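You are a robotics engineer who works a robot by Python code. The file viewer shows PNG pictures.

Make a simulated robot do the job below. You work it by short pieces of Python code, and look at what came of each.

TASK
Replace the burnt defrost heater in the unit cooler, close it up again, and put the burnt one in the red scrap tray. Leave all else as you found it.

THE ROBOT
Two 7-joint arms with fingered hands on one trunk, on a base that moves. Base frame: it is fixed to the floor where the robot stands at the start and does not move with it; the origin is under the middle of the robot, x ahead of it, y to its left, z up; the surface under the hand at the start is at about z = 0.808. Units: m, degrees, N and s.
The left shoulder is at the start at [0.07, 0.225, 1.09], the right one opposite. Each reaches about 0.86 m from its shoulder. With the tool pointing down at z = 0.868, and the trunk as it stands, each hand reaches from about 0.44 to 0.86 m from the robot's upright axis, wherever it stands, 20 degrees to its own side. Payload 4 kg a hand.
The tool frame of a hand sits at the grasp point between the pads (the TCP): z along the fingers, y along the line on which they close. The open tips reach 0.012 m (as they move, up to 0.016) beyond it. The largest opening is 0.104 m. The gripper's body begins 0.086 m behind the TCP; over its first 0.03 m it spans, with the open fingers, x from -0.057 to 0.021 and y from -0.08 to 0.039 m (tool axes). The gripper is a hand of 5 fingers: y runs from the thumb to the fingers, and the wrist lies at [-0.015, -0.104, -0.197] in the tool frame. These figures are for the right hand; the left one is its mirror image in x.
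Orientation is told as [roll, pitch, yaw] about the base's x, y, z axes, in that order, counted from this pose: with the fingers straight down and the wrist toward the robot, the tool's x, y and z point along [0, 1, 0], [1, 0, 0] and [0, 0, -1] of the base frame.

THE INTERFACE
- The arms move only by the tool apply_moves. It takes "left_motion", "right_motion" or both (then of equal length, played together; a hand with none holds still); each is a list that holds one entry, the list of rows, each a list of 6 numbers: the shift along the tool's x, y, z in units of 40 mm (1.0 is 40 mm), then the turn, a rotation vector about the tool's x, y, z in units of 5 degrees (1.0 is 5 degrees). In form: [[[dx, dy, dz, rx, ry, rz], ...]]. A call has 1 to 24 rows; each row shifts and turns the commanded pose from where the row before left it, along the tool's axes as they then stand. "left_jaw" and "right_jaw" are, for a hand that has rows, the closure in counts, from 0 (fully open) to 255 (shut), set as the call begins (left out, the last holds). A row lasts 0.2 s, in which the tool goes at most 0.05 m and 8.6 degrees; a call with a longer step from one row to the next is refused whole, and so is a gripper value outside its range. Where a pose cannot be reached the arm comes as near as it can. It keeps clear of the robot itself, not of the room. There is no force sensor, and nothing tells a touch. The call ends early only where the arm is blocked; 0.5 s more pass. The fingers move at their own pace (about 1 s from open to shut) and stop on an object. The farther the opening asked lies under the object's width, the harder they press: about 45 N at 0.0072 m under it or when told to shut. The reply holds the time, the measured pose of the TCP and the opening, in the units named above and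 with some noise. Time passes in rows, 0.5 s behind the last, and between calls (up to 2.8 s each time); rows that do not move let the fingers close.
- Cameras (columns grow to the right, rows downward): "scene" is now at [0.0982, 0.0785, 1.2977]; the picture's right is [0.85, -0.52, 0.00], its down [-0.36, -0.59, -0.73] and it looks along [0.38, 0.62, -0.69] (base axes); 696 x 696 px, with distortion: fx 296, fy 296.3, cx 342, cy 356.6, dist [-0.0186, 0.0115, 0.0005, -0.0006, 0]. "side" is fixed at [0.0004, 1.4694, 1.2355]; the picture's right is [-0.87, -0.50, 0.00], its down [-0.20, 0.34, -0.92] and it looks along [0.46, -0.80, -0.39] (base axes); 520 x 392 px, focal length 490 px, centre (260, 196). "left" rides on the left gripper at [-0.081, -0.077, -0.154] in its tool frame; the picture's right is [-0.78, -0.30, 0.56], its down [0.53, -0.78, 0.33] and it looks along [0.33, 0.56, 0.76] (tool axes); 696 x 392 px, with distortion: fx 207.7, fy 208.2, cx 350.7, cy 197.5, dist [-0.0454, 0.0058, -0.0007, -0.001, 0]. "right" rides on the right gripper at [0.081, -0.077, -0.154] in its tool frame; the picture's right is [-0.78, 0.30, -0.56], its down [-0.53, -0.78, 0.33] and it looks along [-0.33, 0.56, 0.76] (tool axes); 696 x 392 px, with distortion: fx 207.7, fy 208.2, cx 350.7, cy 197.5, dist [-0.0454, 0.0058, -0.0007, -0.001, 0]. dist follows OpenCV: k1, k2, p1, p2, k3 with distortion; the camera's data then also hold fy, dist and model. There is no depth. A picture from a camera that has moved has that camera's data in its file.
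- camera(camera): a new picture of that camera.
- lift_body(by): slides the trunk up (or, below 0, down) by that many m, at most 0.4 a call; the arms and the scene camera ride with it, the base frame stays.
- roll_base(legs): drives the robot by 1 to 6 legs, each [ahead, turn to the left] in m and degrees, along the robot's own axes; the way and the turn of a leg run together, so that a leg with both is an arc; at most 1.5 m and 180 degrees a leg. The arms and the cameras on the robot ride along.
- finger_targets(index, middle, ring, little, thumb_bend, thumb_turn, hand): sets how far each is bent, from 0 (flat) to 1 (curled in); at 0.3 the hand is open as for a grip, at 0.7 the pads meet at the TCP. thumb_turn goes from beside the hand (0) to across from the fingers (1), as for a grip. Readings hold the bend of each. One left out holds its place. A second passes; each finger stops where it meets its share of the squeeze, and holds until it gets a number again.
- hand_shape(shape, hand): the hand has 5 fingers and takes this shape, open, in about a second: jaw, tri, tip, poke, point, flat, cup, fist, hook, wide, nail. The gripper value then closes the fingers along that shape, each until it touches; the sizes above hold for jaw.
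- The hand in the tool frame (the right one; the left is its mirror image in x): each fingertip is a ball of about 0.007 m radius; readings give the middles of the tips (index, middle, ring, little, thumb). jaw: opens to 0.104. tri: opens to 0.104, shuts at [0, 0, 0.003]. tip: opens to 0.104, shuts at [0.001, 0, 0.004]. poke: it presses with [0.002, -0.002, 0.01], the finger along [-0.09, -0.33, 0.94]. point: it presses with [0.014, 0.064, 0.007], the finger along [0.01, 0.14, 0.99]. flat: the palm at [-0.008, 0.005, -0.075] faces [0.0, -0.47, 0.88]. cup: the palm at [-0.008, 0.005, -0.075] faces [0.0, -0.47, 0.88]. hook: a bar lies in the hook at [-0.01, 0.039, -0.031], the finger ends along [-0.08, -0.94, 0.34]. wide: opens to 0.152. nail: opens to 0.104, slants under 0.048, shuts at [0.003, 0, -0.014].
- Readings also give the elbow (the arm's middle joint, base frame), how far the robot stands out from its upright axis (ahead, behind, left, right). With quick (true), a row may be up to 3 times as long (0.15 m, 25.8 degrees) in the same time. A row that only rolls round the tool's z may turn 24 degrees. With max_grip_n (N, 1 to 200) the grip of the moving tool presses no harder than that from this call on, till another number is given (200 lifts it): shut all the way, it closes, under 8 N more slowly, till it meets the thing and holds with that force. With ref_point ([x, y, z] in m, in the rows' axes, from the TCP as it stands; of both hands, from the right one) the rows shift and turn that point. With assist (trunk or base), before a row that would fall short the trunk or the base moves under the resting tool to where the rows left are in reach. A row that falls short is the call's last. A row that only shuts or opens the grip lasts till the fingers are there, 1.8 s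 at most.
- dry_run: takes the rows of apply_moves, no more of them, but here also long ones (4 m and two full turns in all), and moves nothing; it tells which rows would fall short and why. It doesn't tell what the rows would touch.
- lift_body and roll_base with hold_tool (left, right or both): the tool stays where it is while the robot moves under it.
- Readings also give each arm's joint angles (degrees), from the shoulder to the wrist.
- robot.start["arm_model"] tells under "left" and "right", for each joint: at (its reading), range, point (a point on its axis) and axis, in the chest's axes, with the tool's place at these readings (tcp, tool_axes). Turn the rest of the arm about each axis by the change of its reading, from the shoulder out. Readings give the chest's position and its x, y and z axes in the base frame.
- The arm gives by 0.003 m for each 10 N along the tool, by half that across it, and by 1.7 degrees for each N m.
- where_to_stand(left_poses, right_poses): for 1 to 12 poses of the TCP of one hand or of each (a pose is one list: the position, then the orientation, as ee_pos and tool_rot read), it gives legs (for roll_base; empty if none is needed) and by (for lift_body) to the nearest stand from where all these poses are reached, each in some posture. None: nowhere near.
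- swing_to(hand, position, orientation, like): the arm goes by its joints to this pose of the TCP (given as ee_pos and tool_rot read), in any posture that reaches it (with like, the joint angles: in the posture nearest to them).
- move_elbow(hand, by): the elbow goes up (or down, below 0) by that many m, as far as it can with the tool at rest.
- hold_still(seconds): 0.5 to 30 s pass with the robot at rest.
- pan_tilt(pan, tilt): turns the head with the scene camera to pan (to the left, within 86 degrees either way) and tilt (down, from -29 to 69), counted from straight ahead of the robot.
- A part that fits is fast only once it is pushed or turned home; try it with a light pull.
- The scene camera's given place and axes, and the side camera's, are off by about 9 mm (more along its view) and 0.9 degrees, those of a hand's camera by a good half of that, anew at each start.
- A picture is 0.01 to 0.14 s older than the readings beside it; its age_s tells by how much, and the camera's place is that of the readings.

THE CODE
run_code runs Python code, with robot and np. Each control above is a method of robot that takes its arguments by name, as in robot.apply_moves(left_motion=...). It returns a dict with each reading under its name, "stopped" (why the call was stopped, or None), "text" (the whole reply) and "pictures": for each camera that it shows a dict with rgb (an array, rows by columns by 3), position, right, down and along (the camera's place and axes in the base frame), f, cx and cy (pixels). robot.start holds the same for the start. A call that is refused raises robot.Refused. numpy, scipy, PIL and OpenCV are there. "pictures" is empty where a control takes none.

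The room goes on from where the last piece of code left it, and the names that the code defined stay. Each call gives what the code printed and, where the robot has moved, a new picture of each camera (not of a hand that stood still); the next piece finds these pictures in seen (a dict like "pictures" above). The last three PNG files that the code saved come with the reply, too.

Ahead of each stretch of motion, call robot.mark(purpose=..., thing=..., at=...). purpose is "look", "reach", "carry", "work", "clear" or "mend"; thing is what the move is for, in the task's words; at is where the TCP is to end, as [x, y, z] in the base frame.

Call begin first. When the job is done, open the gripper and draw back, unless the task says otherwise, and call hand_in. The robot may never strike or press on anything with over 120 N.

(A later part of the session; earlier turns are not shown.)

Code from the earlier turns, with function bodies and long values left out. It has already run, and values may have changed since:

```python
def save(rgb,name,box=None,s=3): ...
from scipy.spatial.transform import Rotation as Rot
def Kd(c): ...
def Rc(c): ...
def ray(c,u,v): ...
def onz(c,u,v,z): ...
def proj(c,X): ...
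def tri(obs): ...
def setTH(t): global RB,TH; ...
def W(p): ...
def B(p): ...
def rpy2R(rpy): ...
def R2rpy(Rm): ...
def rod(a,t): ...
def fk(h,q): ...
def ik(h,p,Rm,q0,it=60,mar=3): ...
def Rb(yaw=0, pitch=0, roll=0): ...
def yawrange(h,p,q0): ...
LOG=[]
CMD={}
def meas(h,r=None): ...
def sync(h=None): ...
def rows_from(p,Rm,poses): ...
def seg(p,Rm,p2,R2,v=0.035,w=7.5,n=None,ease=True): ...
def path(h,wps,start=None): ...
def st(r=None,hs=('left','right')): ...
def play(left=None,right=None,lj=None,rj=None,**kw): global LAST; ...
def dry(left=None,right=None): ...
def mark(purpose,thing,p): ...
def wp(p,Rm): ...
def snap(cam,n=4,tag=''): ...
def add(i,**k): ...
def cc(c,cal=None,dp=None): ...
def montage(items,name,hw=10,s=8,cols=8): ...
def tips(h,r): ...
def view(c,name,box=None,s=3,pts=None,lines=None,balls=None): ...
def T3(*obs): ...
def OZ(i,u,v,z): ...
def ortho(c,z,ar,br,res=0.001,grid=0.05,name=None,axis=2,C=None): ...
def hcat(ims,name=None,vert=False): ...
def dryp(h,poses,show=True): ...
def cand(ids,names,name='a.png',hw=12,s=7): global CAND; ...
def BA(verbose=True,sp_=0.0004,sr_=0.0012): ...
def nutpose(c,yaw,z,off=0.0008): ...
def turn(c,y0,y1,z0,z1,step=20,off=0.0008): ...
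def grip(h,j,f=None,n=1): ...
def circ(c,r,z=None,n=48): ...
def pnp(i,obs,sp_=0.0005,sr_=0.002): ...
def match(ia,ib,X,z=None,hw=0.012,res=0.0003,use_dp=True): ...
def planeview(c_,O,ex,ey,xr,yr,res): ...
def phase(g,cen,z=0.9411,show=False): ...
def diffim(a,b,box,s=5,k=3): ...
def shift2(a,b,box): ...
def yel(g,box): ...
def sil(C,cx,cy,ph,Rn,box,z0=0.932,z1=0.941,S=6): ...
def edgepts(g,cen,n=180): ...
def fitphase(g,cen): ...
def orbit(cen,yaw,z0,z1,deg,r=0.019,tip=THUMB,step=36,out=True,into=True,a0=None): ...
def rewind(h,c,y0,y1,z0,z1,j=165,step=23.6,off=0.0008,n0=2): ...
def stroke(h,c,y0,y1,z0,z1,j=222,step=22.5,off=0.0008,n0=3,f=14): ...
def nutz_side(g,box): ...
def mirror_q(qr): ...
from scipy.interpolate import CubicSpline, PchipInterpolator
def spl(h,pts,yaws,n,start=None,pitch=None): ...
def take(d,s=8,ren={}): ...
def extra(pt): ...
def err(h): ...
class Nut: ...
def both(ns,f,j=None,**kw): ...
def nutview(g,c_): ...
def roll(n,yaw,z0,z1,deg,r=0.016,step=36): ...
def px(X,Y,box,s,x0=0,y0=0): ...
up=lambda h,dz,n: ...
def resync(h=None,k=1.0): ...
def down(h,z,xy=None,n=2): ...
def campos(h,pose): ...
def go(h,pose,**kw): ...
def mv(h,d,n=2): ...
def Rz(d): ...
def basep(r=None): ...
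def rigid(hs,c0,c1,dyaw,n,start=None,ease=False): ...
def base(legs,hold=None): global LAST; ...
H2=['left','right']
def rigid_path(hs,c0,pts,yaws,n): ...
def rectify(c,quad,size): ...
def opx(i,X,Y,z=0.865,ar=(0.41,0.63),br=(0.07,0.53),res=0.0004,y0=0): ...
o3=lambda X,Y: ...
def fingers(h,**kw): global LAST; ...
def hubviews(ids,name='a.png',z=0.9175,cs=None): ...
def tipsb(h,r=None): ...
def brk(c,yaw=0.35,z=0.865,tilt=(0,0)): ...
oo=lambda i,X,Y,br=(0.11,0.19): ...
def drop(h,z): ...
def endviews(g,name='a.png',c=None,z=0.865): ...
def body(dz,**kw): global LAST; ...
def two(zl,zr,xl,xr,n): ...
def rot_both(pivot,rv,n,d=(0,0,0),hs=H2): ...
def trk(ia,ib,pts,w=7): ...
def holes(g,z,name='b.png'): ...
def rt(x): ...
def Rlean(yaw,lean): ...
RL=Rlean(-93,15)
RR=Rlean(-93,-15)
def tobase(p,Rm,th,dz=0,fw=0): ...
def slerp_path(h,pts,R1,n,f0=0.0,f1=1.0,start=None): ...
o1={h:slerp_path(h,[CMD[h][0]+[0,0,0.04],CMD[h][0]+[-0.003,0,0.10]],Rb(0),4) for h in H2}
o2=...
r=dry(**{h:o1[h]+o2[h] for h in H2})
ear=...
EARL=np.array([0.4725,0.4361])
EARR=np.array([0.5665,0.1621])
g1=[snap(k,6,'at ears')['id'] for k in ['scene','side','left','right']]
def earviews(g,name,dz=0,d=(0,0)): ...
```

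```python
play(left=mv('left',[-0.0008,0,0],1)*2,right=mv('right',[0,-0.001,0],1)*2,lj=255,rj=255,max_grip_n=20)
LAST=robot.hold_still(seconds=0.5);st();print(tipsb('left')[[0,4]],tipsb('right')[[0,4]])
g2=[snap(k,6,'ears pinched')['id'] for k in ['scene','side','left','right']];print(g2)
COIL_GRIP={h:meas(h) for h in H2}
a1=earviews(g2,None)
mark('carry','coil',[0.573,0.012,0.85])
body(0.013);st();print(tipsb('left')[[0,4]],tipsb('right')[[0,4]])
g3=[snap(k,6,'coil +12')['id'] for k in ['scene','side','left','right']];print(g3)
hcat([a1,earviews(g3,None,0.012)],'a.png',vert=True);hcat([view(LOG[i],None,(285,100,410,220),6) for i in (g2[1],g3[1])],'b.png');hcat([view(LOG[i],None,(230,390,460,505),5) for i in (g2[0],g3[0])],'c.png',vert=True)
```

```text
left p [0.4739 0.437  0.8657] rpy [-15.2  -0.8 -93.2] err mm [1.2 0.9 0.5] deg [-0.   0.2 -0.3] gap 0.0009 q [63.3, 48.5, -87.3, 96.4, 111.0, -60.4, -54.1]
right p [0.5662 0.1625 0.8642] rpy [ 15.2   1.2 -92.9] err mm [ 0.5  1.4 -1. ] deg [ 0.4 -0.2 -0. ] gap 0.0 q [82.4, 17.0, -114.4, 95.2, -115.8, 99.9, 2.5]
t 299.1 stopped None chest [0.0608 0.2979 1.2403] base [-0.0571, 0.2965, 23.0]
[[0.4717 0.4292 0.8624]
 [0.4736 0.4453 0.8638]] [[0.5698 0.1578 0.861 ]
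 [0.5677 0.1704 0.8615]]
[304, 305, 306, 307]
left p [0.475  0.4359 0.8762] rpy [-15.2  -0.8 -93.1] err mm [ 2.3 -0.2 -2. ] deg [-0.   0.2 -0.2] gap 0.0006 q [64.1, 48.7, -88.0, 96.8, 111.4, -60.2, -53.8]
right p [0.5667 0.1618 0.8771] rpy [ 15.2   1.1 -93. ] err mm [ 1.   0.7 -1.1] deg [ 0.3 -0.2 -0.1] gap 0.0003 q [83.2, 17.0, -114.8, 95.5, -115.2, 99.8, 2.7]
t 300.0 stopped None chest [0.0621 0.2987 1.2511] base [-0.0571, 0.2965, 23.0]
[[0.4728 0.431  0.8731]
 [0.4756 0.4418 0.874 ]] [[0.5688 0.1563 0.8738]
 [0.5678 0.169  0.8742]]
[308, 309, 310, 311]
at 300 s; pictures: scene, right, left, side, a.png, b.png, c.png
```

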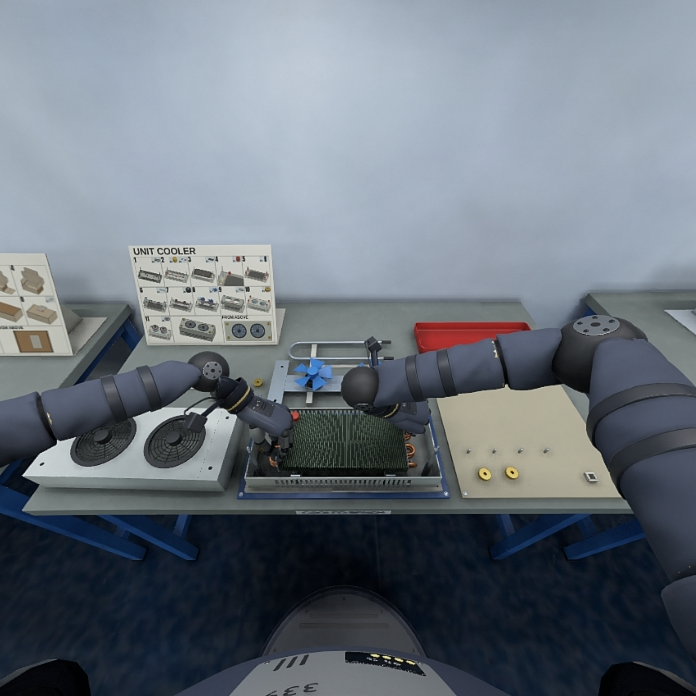

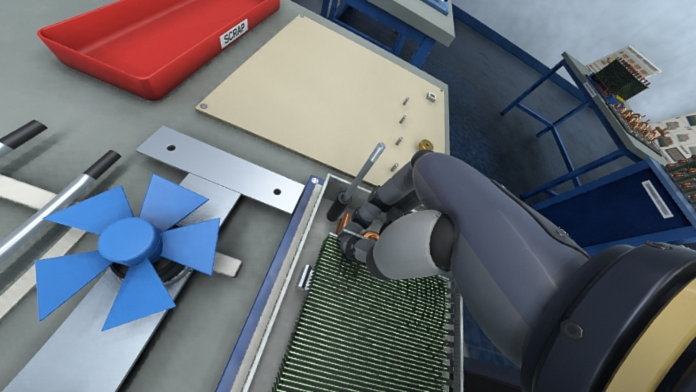

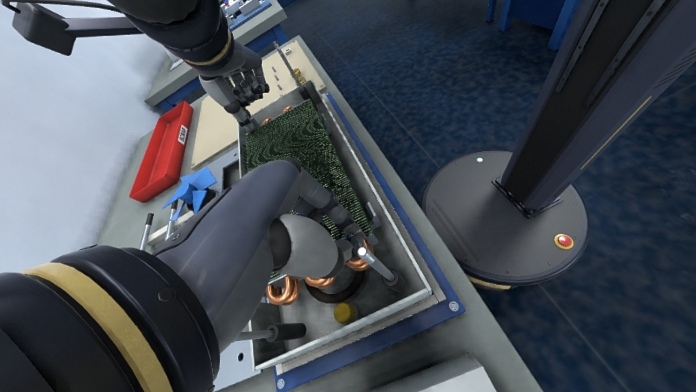

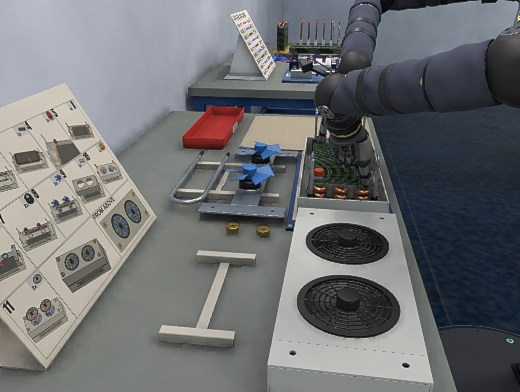

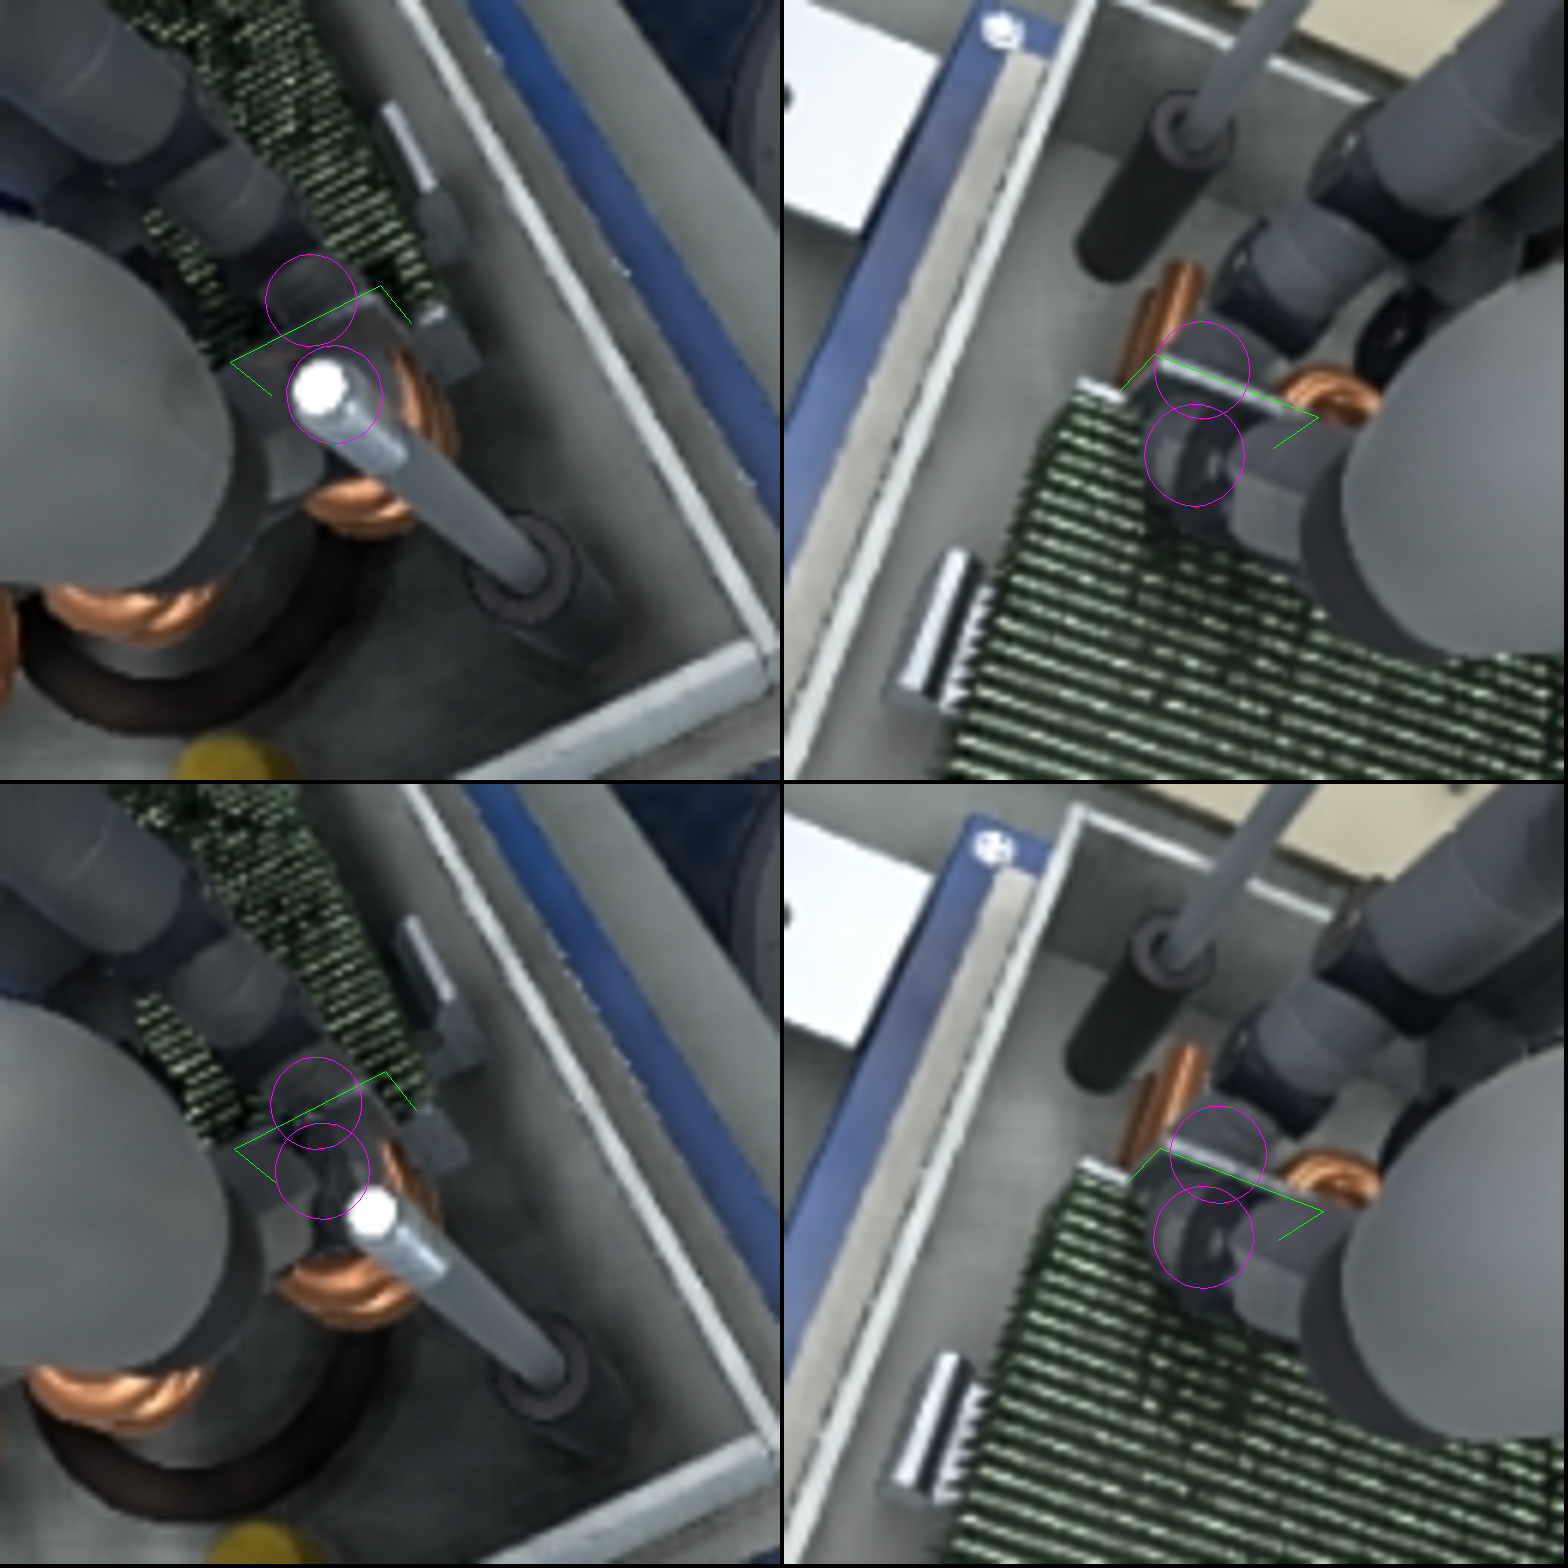

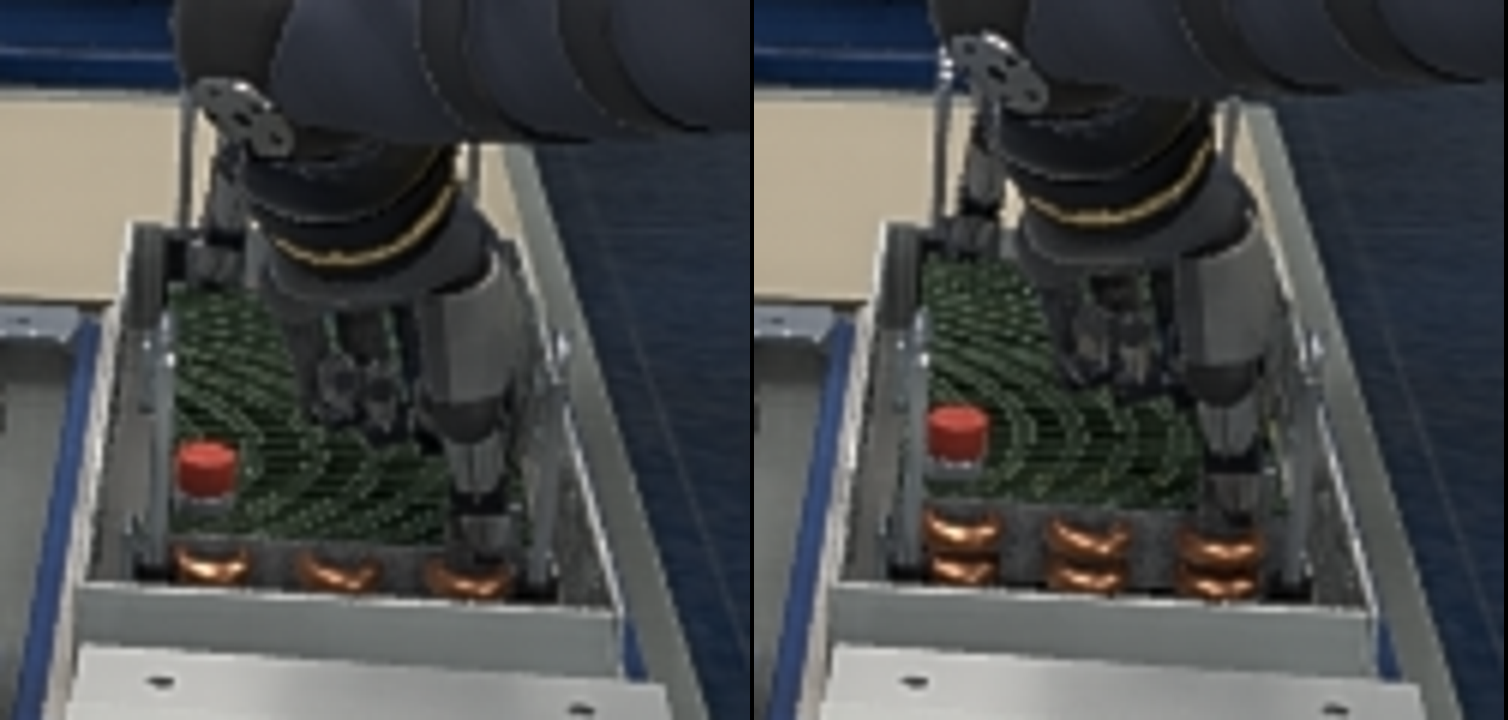

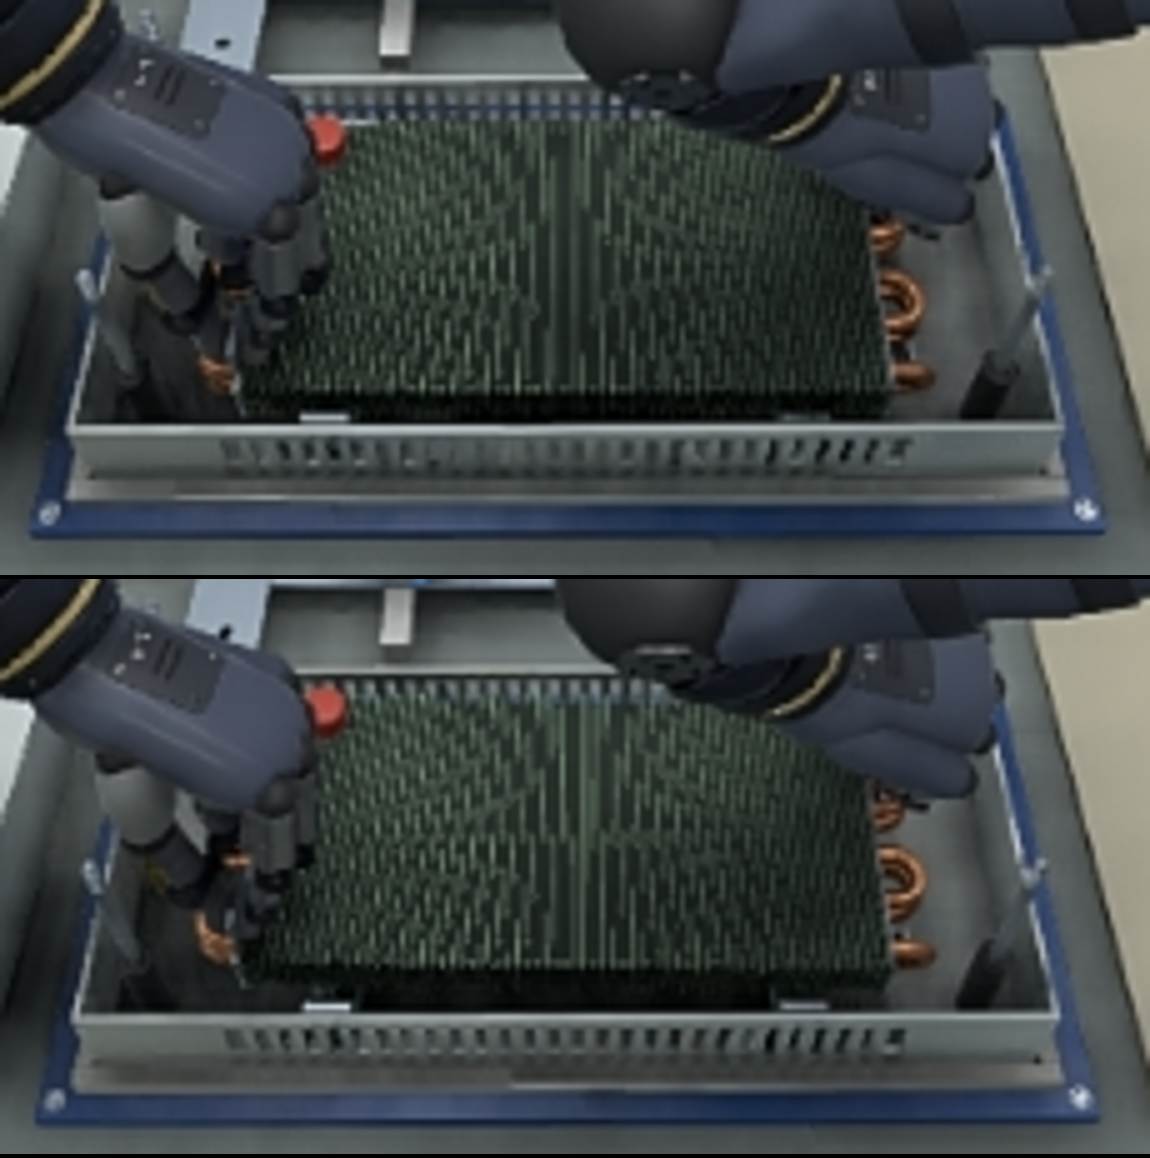

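```python
body(0.03);st();print(tipsb('left')[[0,4]],tipsb('right')[[0,4]])
g4=[snap(k,6,'coil +42')['id'] for k in ['scene','side','left','right']];print(g4)
hcat([earviews(g3,None,0.012),earviews(g4,None,0.042)],'a.png',vert=True);hcat([view(LOG[i],None,(285,100,410,220),6) for i in (g3[1],g4[1])],'b.png')
for k,box in ((2,(262,275,300,305)),(3,(335,208,352,235))):
    try: print(shift2(LOG[g3[k]],LOG[g4[k]],box))
    except Exception as e: print(e)
```

```text
left p [0.4744 0.4371 0.9073] rpy [-15.2  -0.8 -93.1] err mm [ 1.7  1.  -0.9] deg [-0.   0.2 -0.2] gap 0.0001 q [63.6, 48.5, -87.8, 96.5, 111.2, -60.1, -54.1]
right p [0.5665 0.1619 0.9072] rpy [ 15.2   1.1 -93. ] err mm [ 0.8  0.8 -1. ] deg [ 0.3 -0.2 -0.1] gap 0.0004 q [82.8, 16.8, -114.8, 95.2, -115.5, 99.7, 2.7]
t 301.1 stopped None chest [0.0619 0.299  1.2843] base [-0.0571, 0.2965, 23.0]
[[0.4712 0.4314 0.9042]
 [0.4749 0.4426 0.9046]] [[0.5687 0.1576 0.9055]
 [0.567  0.1691 0.9055]]
[312, 313, 314, 315]
[0.32 0.1 ]
[-0.01  0.09]
at 301 s; pictures: scene, right, left, side, a.png, b.png
```

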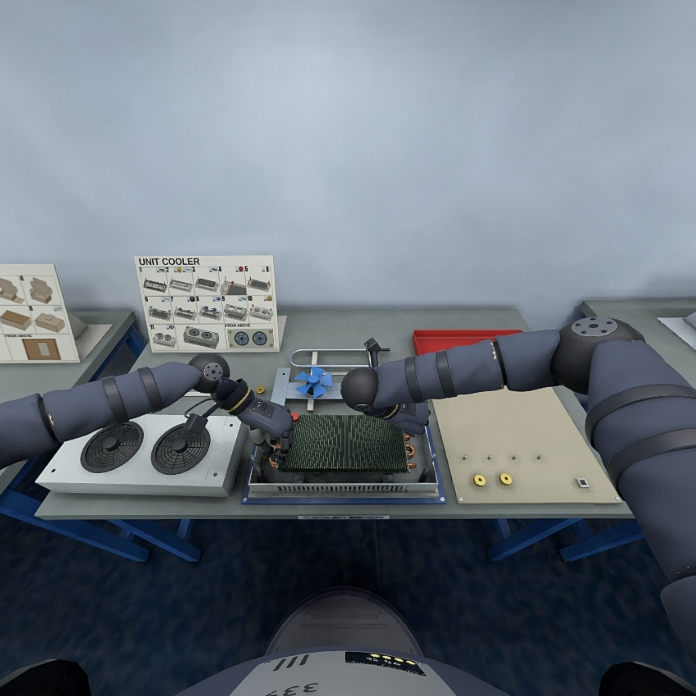

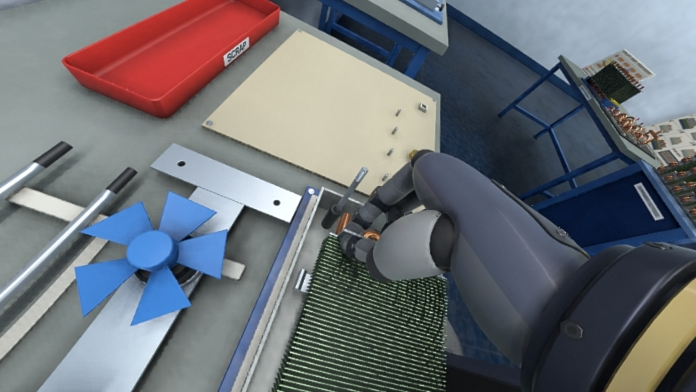

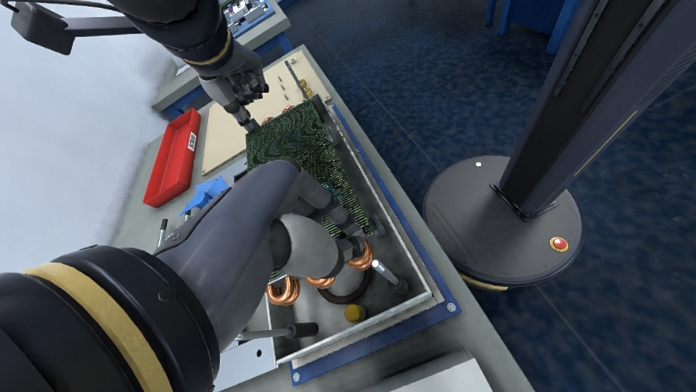

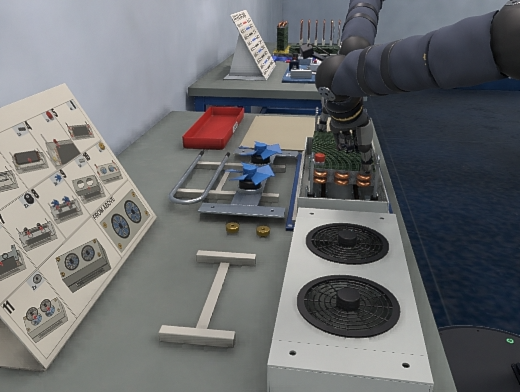

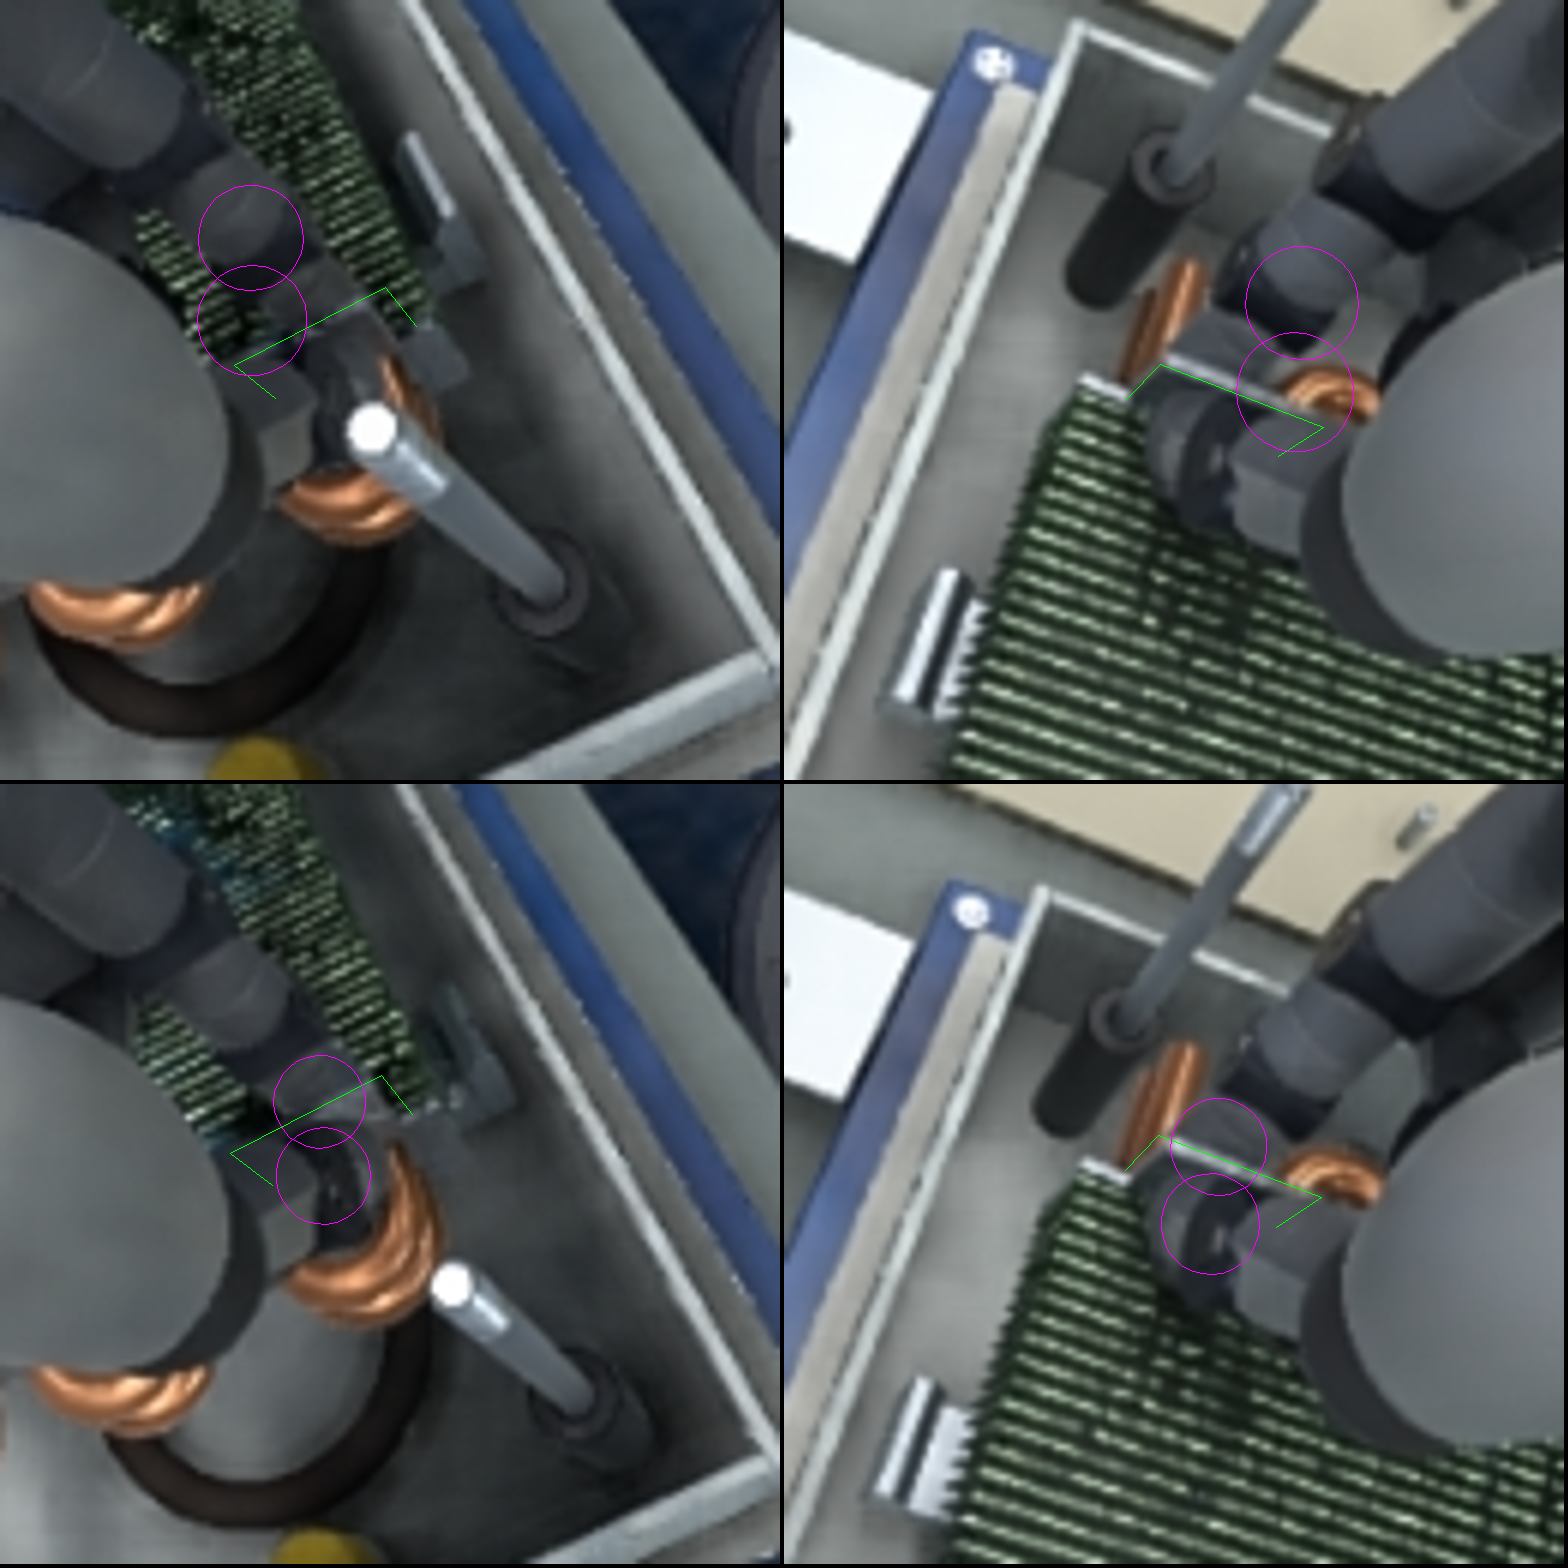

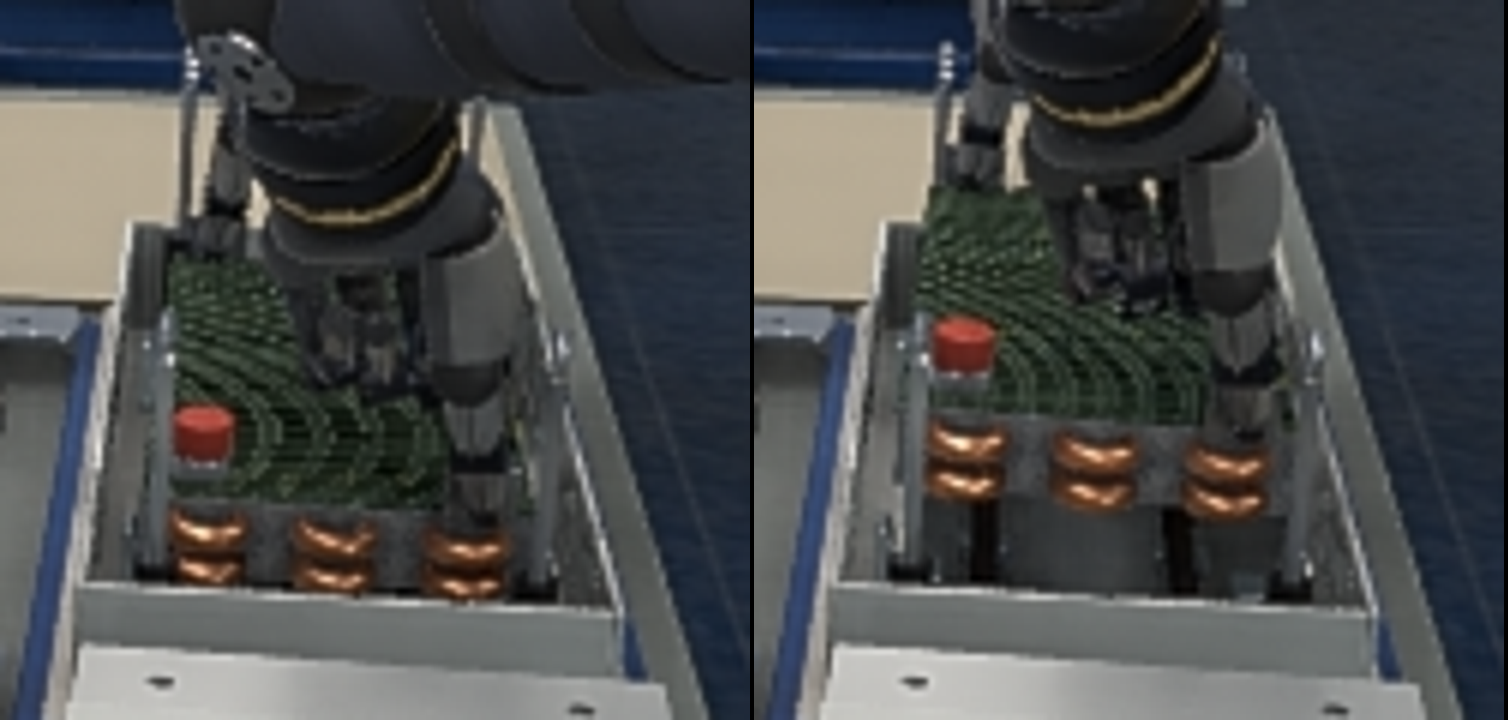

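```python
st()
```

```text
<lambda> (h, dz, n)
left p [0.4744 0.4371 0.9073] rpy [-15.2  -0.8 -93.1] err mm [ 1.7  1.  -0.9] deg [-0.   0.2 -0.2] gap 0.0001 q [63.6, 48.5, -87.8, 96.5, 111.2, -60.1, -54.1]
right p [0.5665 0.1619 0.9072] rpy [ 15.2   1.1 -93. ] err mm [ 0.8  0.8 -1. ] deg [ 0.3 -0.2 -0.1] gap 0.0004 q [82.8, 16.8, -114.8, 95.2, -115.5, 99.7, 2.7]
t 301.1 stopped None chest [0.0619 0.299  1.2843] base [-0.0571, 0.2965, 23.0]
at 301 s; pictures: none, as the robot has not moved
```

```python
g=[snap(c,4)['id'] for c in ['scene','side','left','right']]
print(g)
view(LOG[g[0]],'a.png',(100,100,600,560),2)
view(LOG[g[1]],'b.png',None,2)
hcat([view(LOG[g[2]],None,None,1.5),view(LOG[g[3]],None,None,1.5)],'c.png',vert=True)
```

```text
[316, 317, 318, 319]
at 301 s; pictures: a.png, b.png, c.png
```

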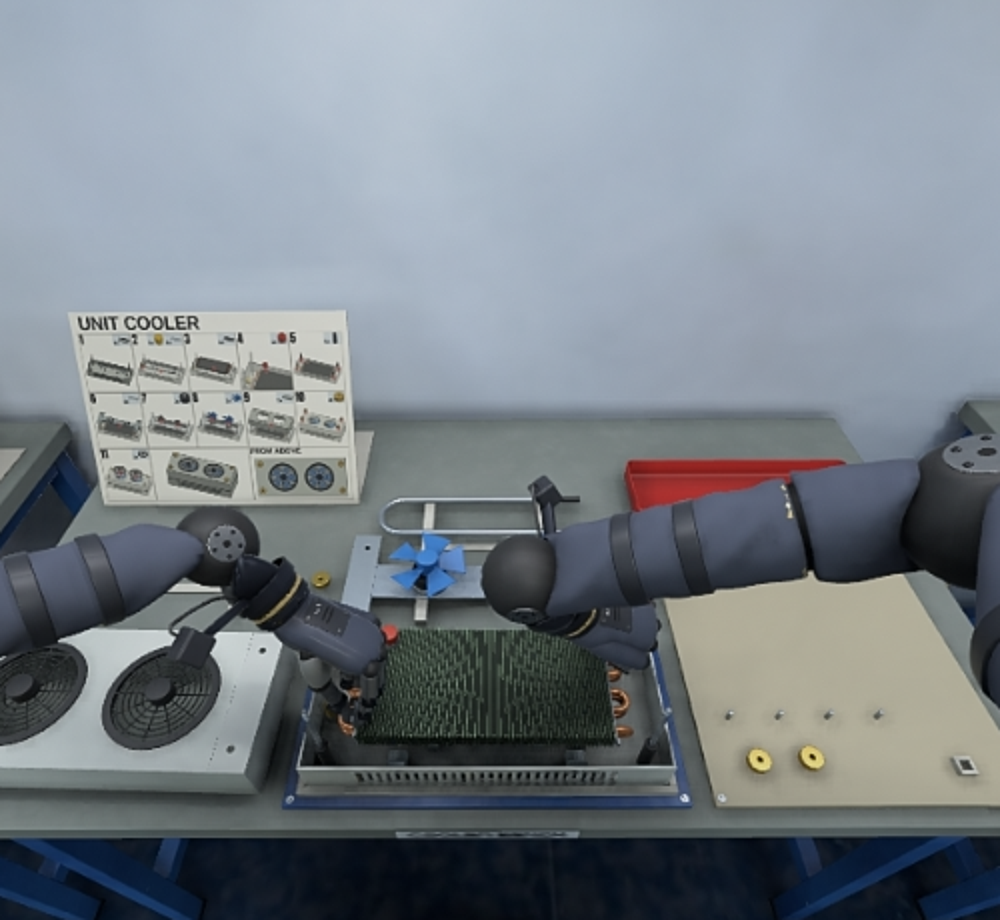

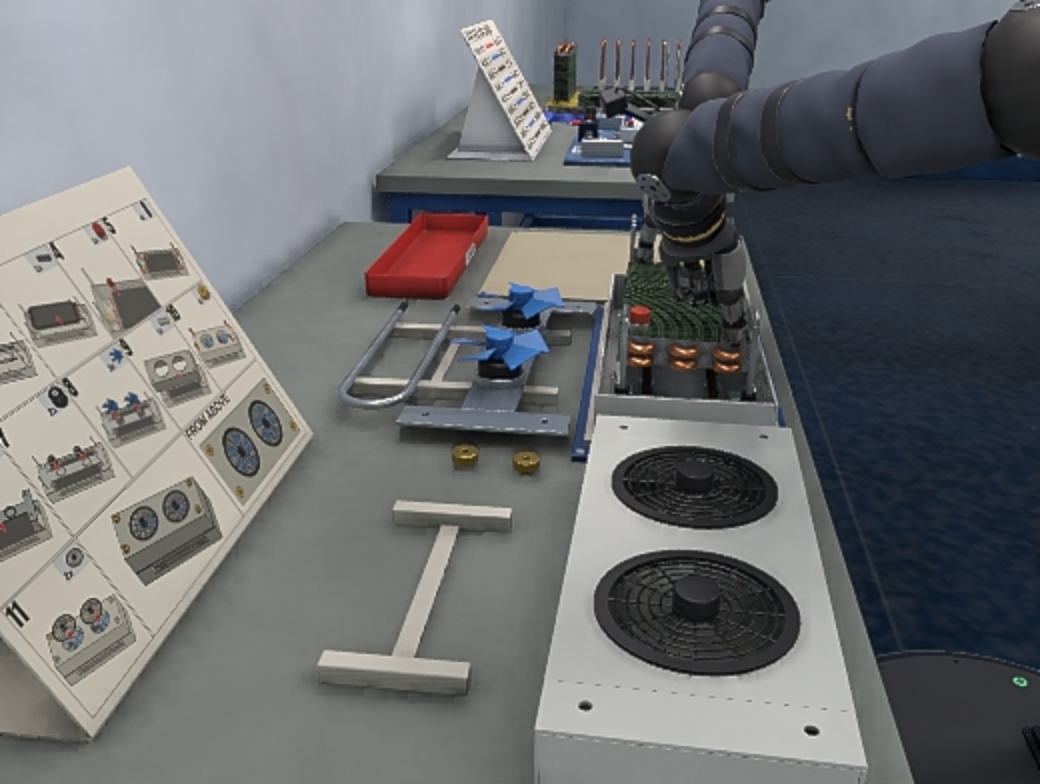

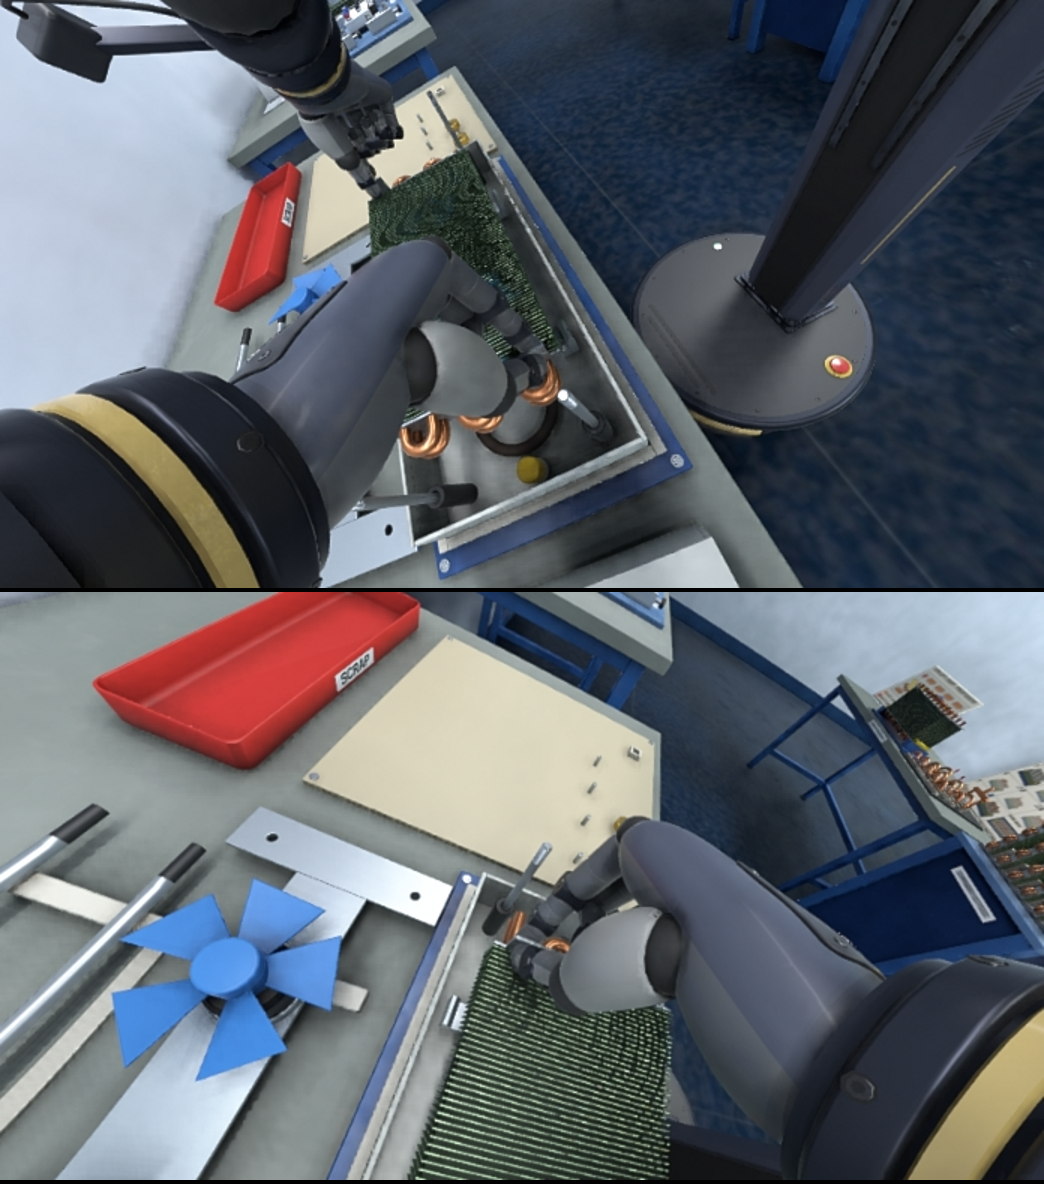

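```python
print({k:v for k,v in LAST.items() if k not in('pictures','text')}.keys())
mark('carry','coil',(0.667,-0.262,0.85))
body(0.095)
st()
g=[snap(c,3)['id'] for c in ['scene','side','left','right']]
print(g)
view(LOG[g[1]],'b.png',(220,40,440,260),4)
earviews(g,'a.png',dz=0.137)
```

```text
dict_keys(['stopped', 't', 'left_ee_pos', 'left_tool_rot', 'left_finger_gap', 'left_shape', 'left_bend', 'left_fingertips', 'left_joint angles', 'left_elbow', 'right_ee_pos', 'right_tool_rot', 'right_finger_gap', 'right_shape', 'right_bend', 'right_fingertips', 'right_joint angles', 'right_elbow', 'trunk travel left (down, up)', 'robot x, y, heading', 'stands out', 'chest position', 'chest axes', 'head pan, tilt'])
left p [0.4745 0.4365 1.0024] rpy [-15.2  -0.8 -93.1] err mm [ 1.8  0.4 -0.8] deg [-0.   0.2 -0.2] gap 0.0001 q [63.8, 48.6, -87.8, 96.5, 111.3, -60.2, -54.0]
right p [0.5671 0.1611 1.003 ] rpy [ 15.2   1.1 -93. ] err mm [ 1.4  0.  -0.2] deg [ 0.3 -0.2 -0.1] gap 0.0004 q [82.9, 16.8, -114.9, 95.3, -115.3, 99.8, 2.7]
t 302.8 stopped None chest [0.0621 0.2974 1.3775] base [-0.0571, 0.2965, 23.0]
[320, 321, 322, 323]
at 303 s; pictures: scene, right, left, side, b.png, a.png
```

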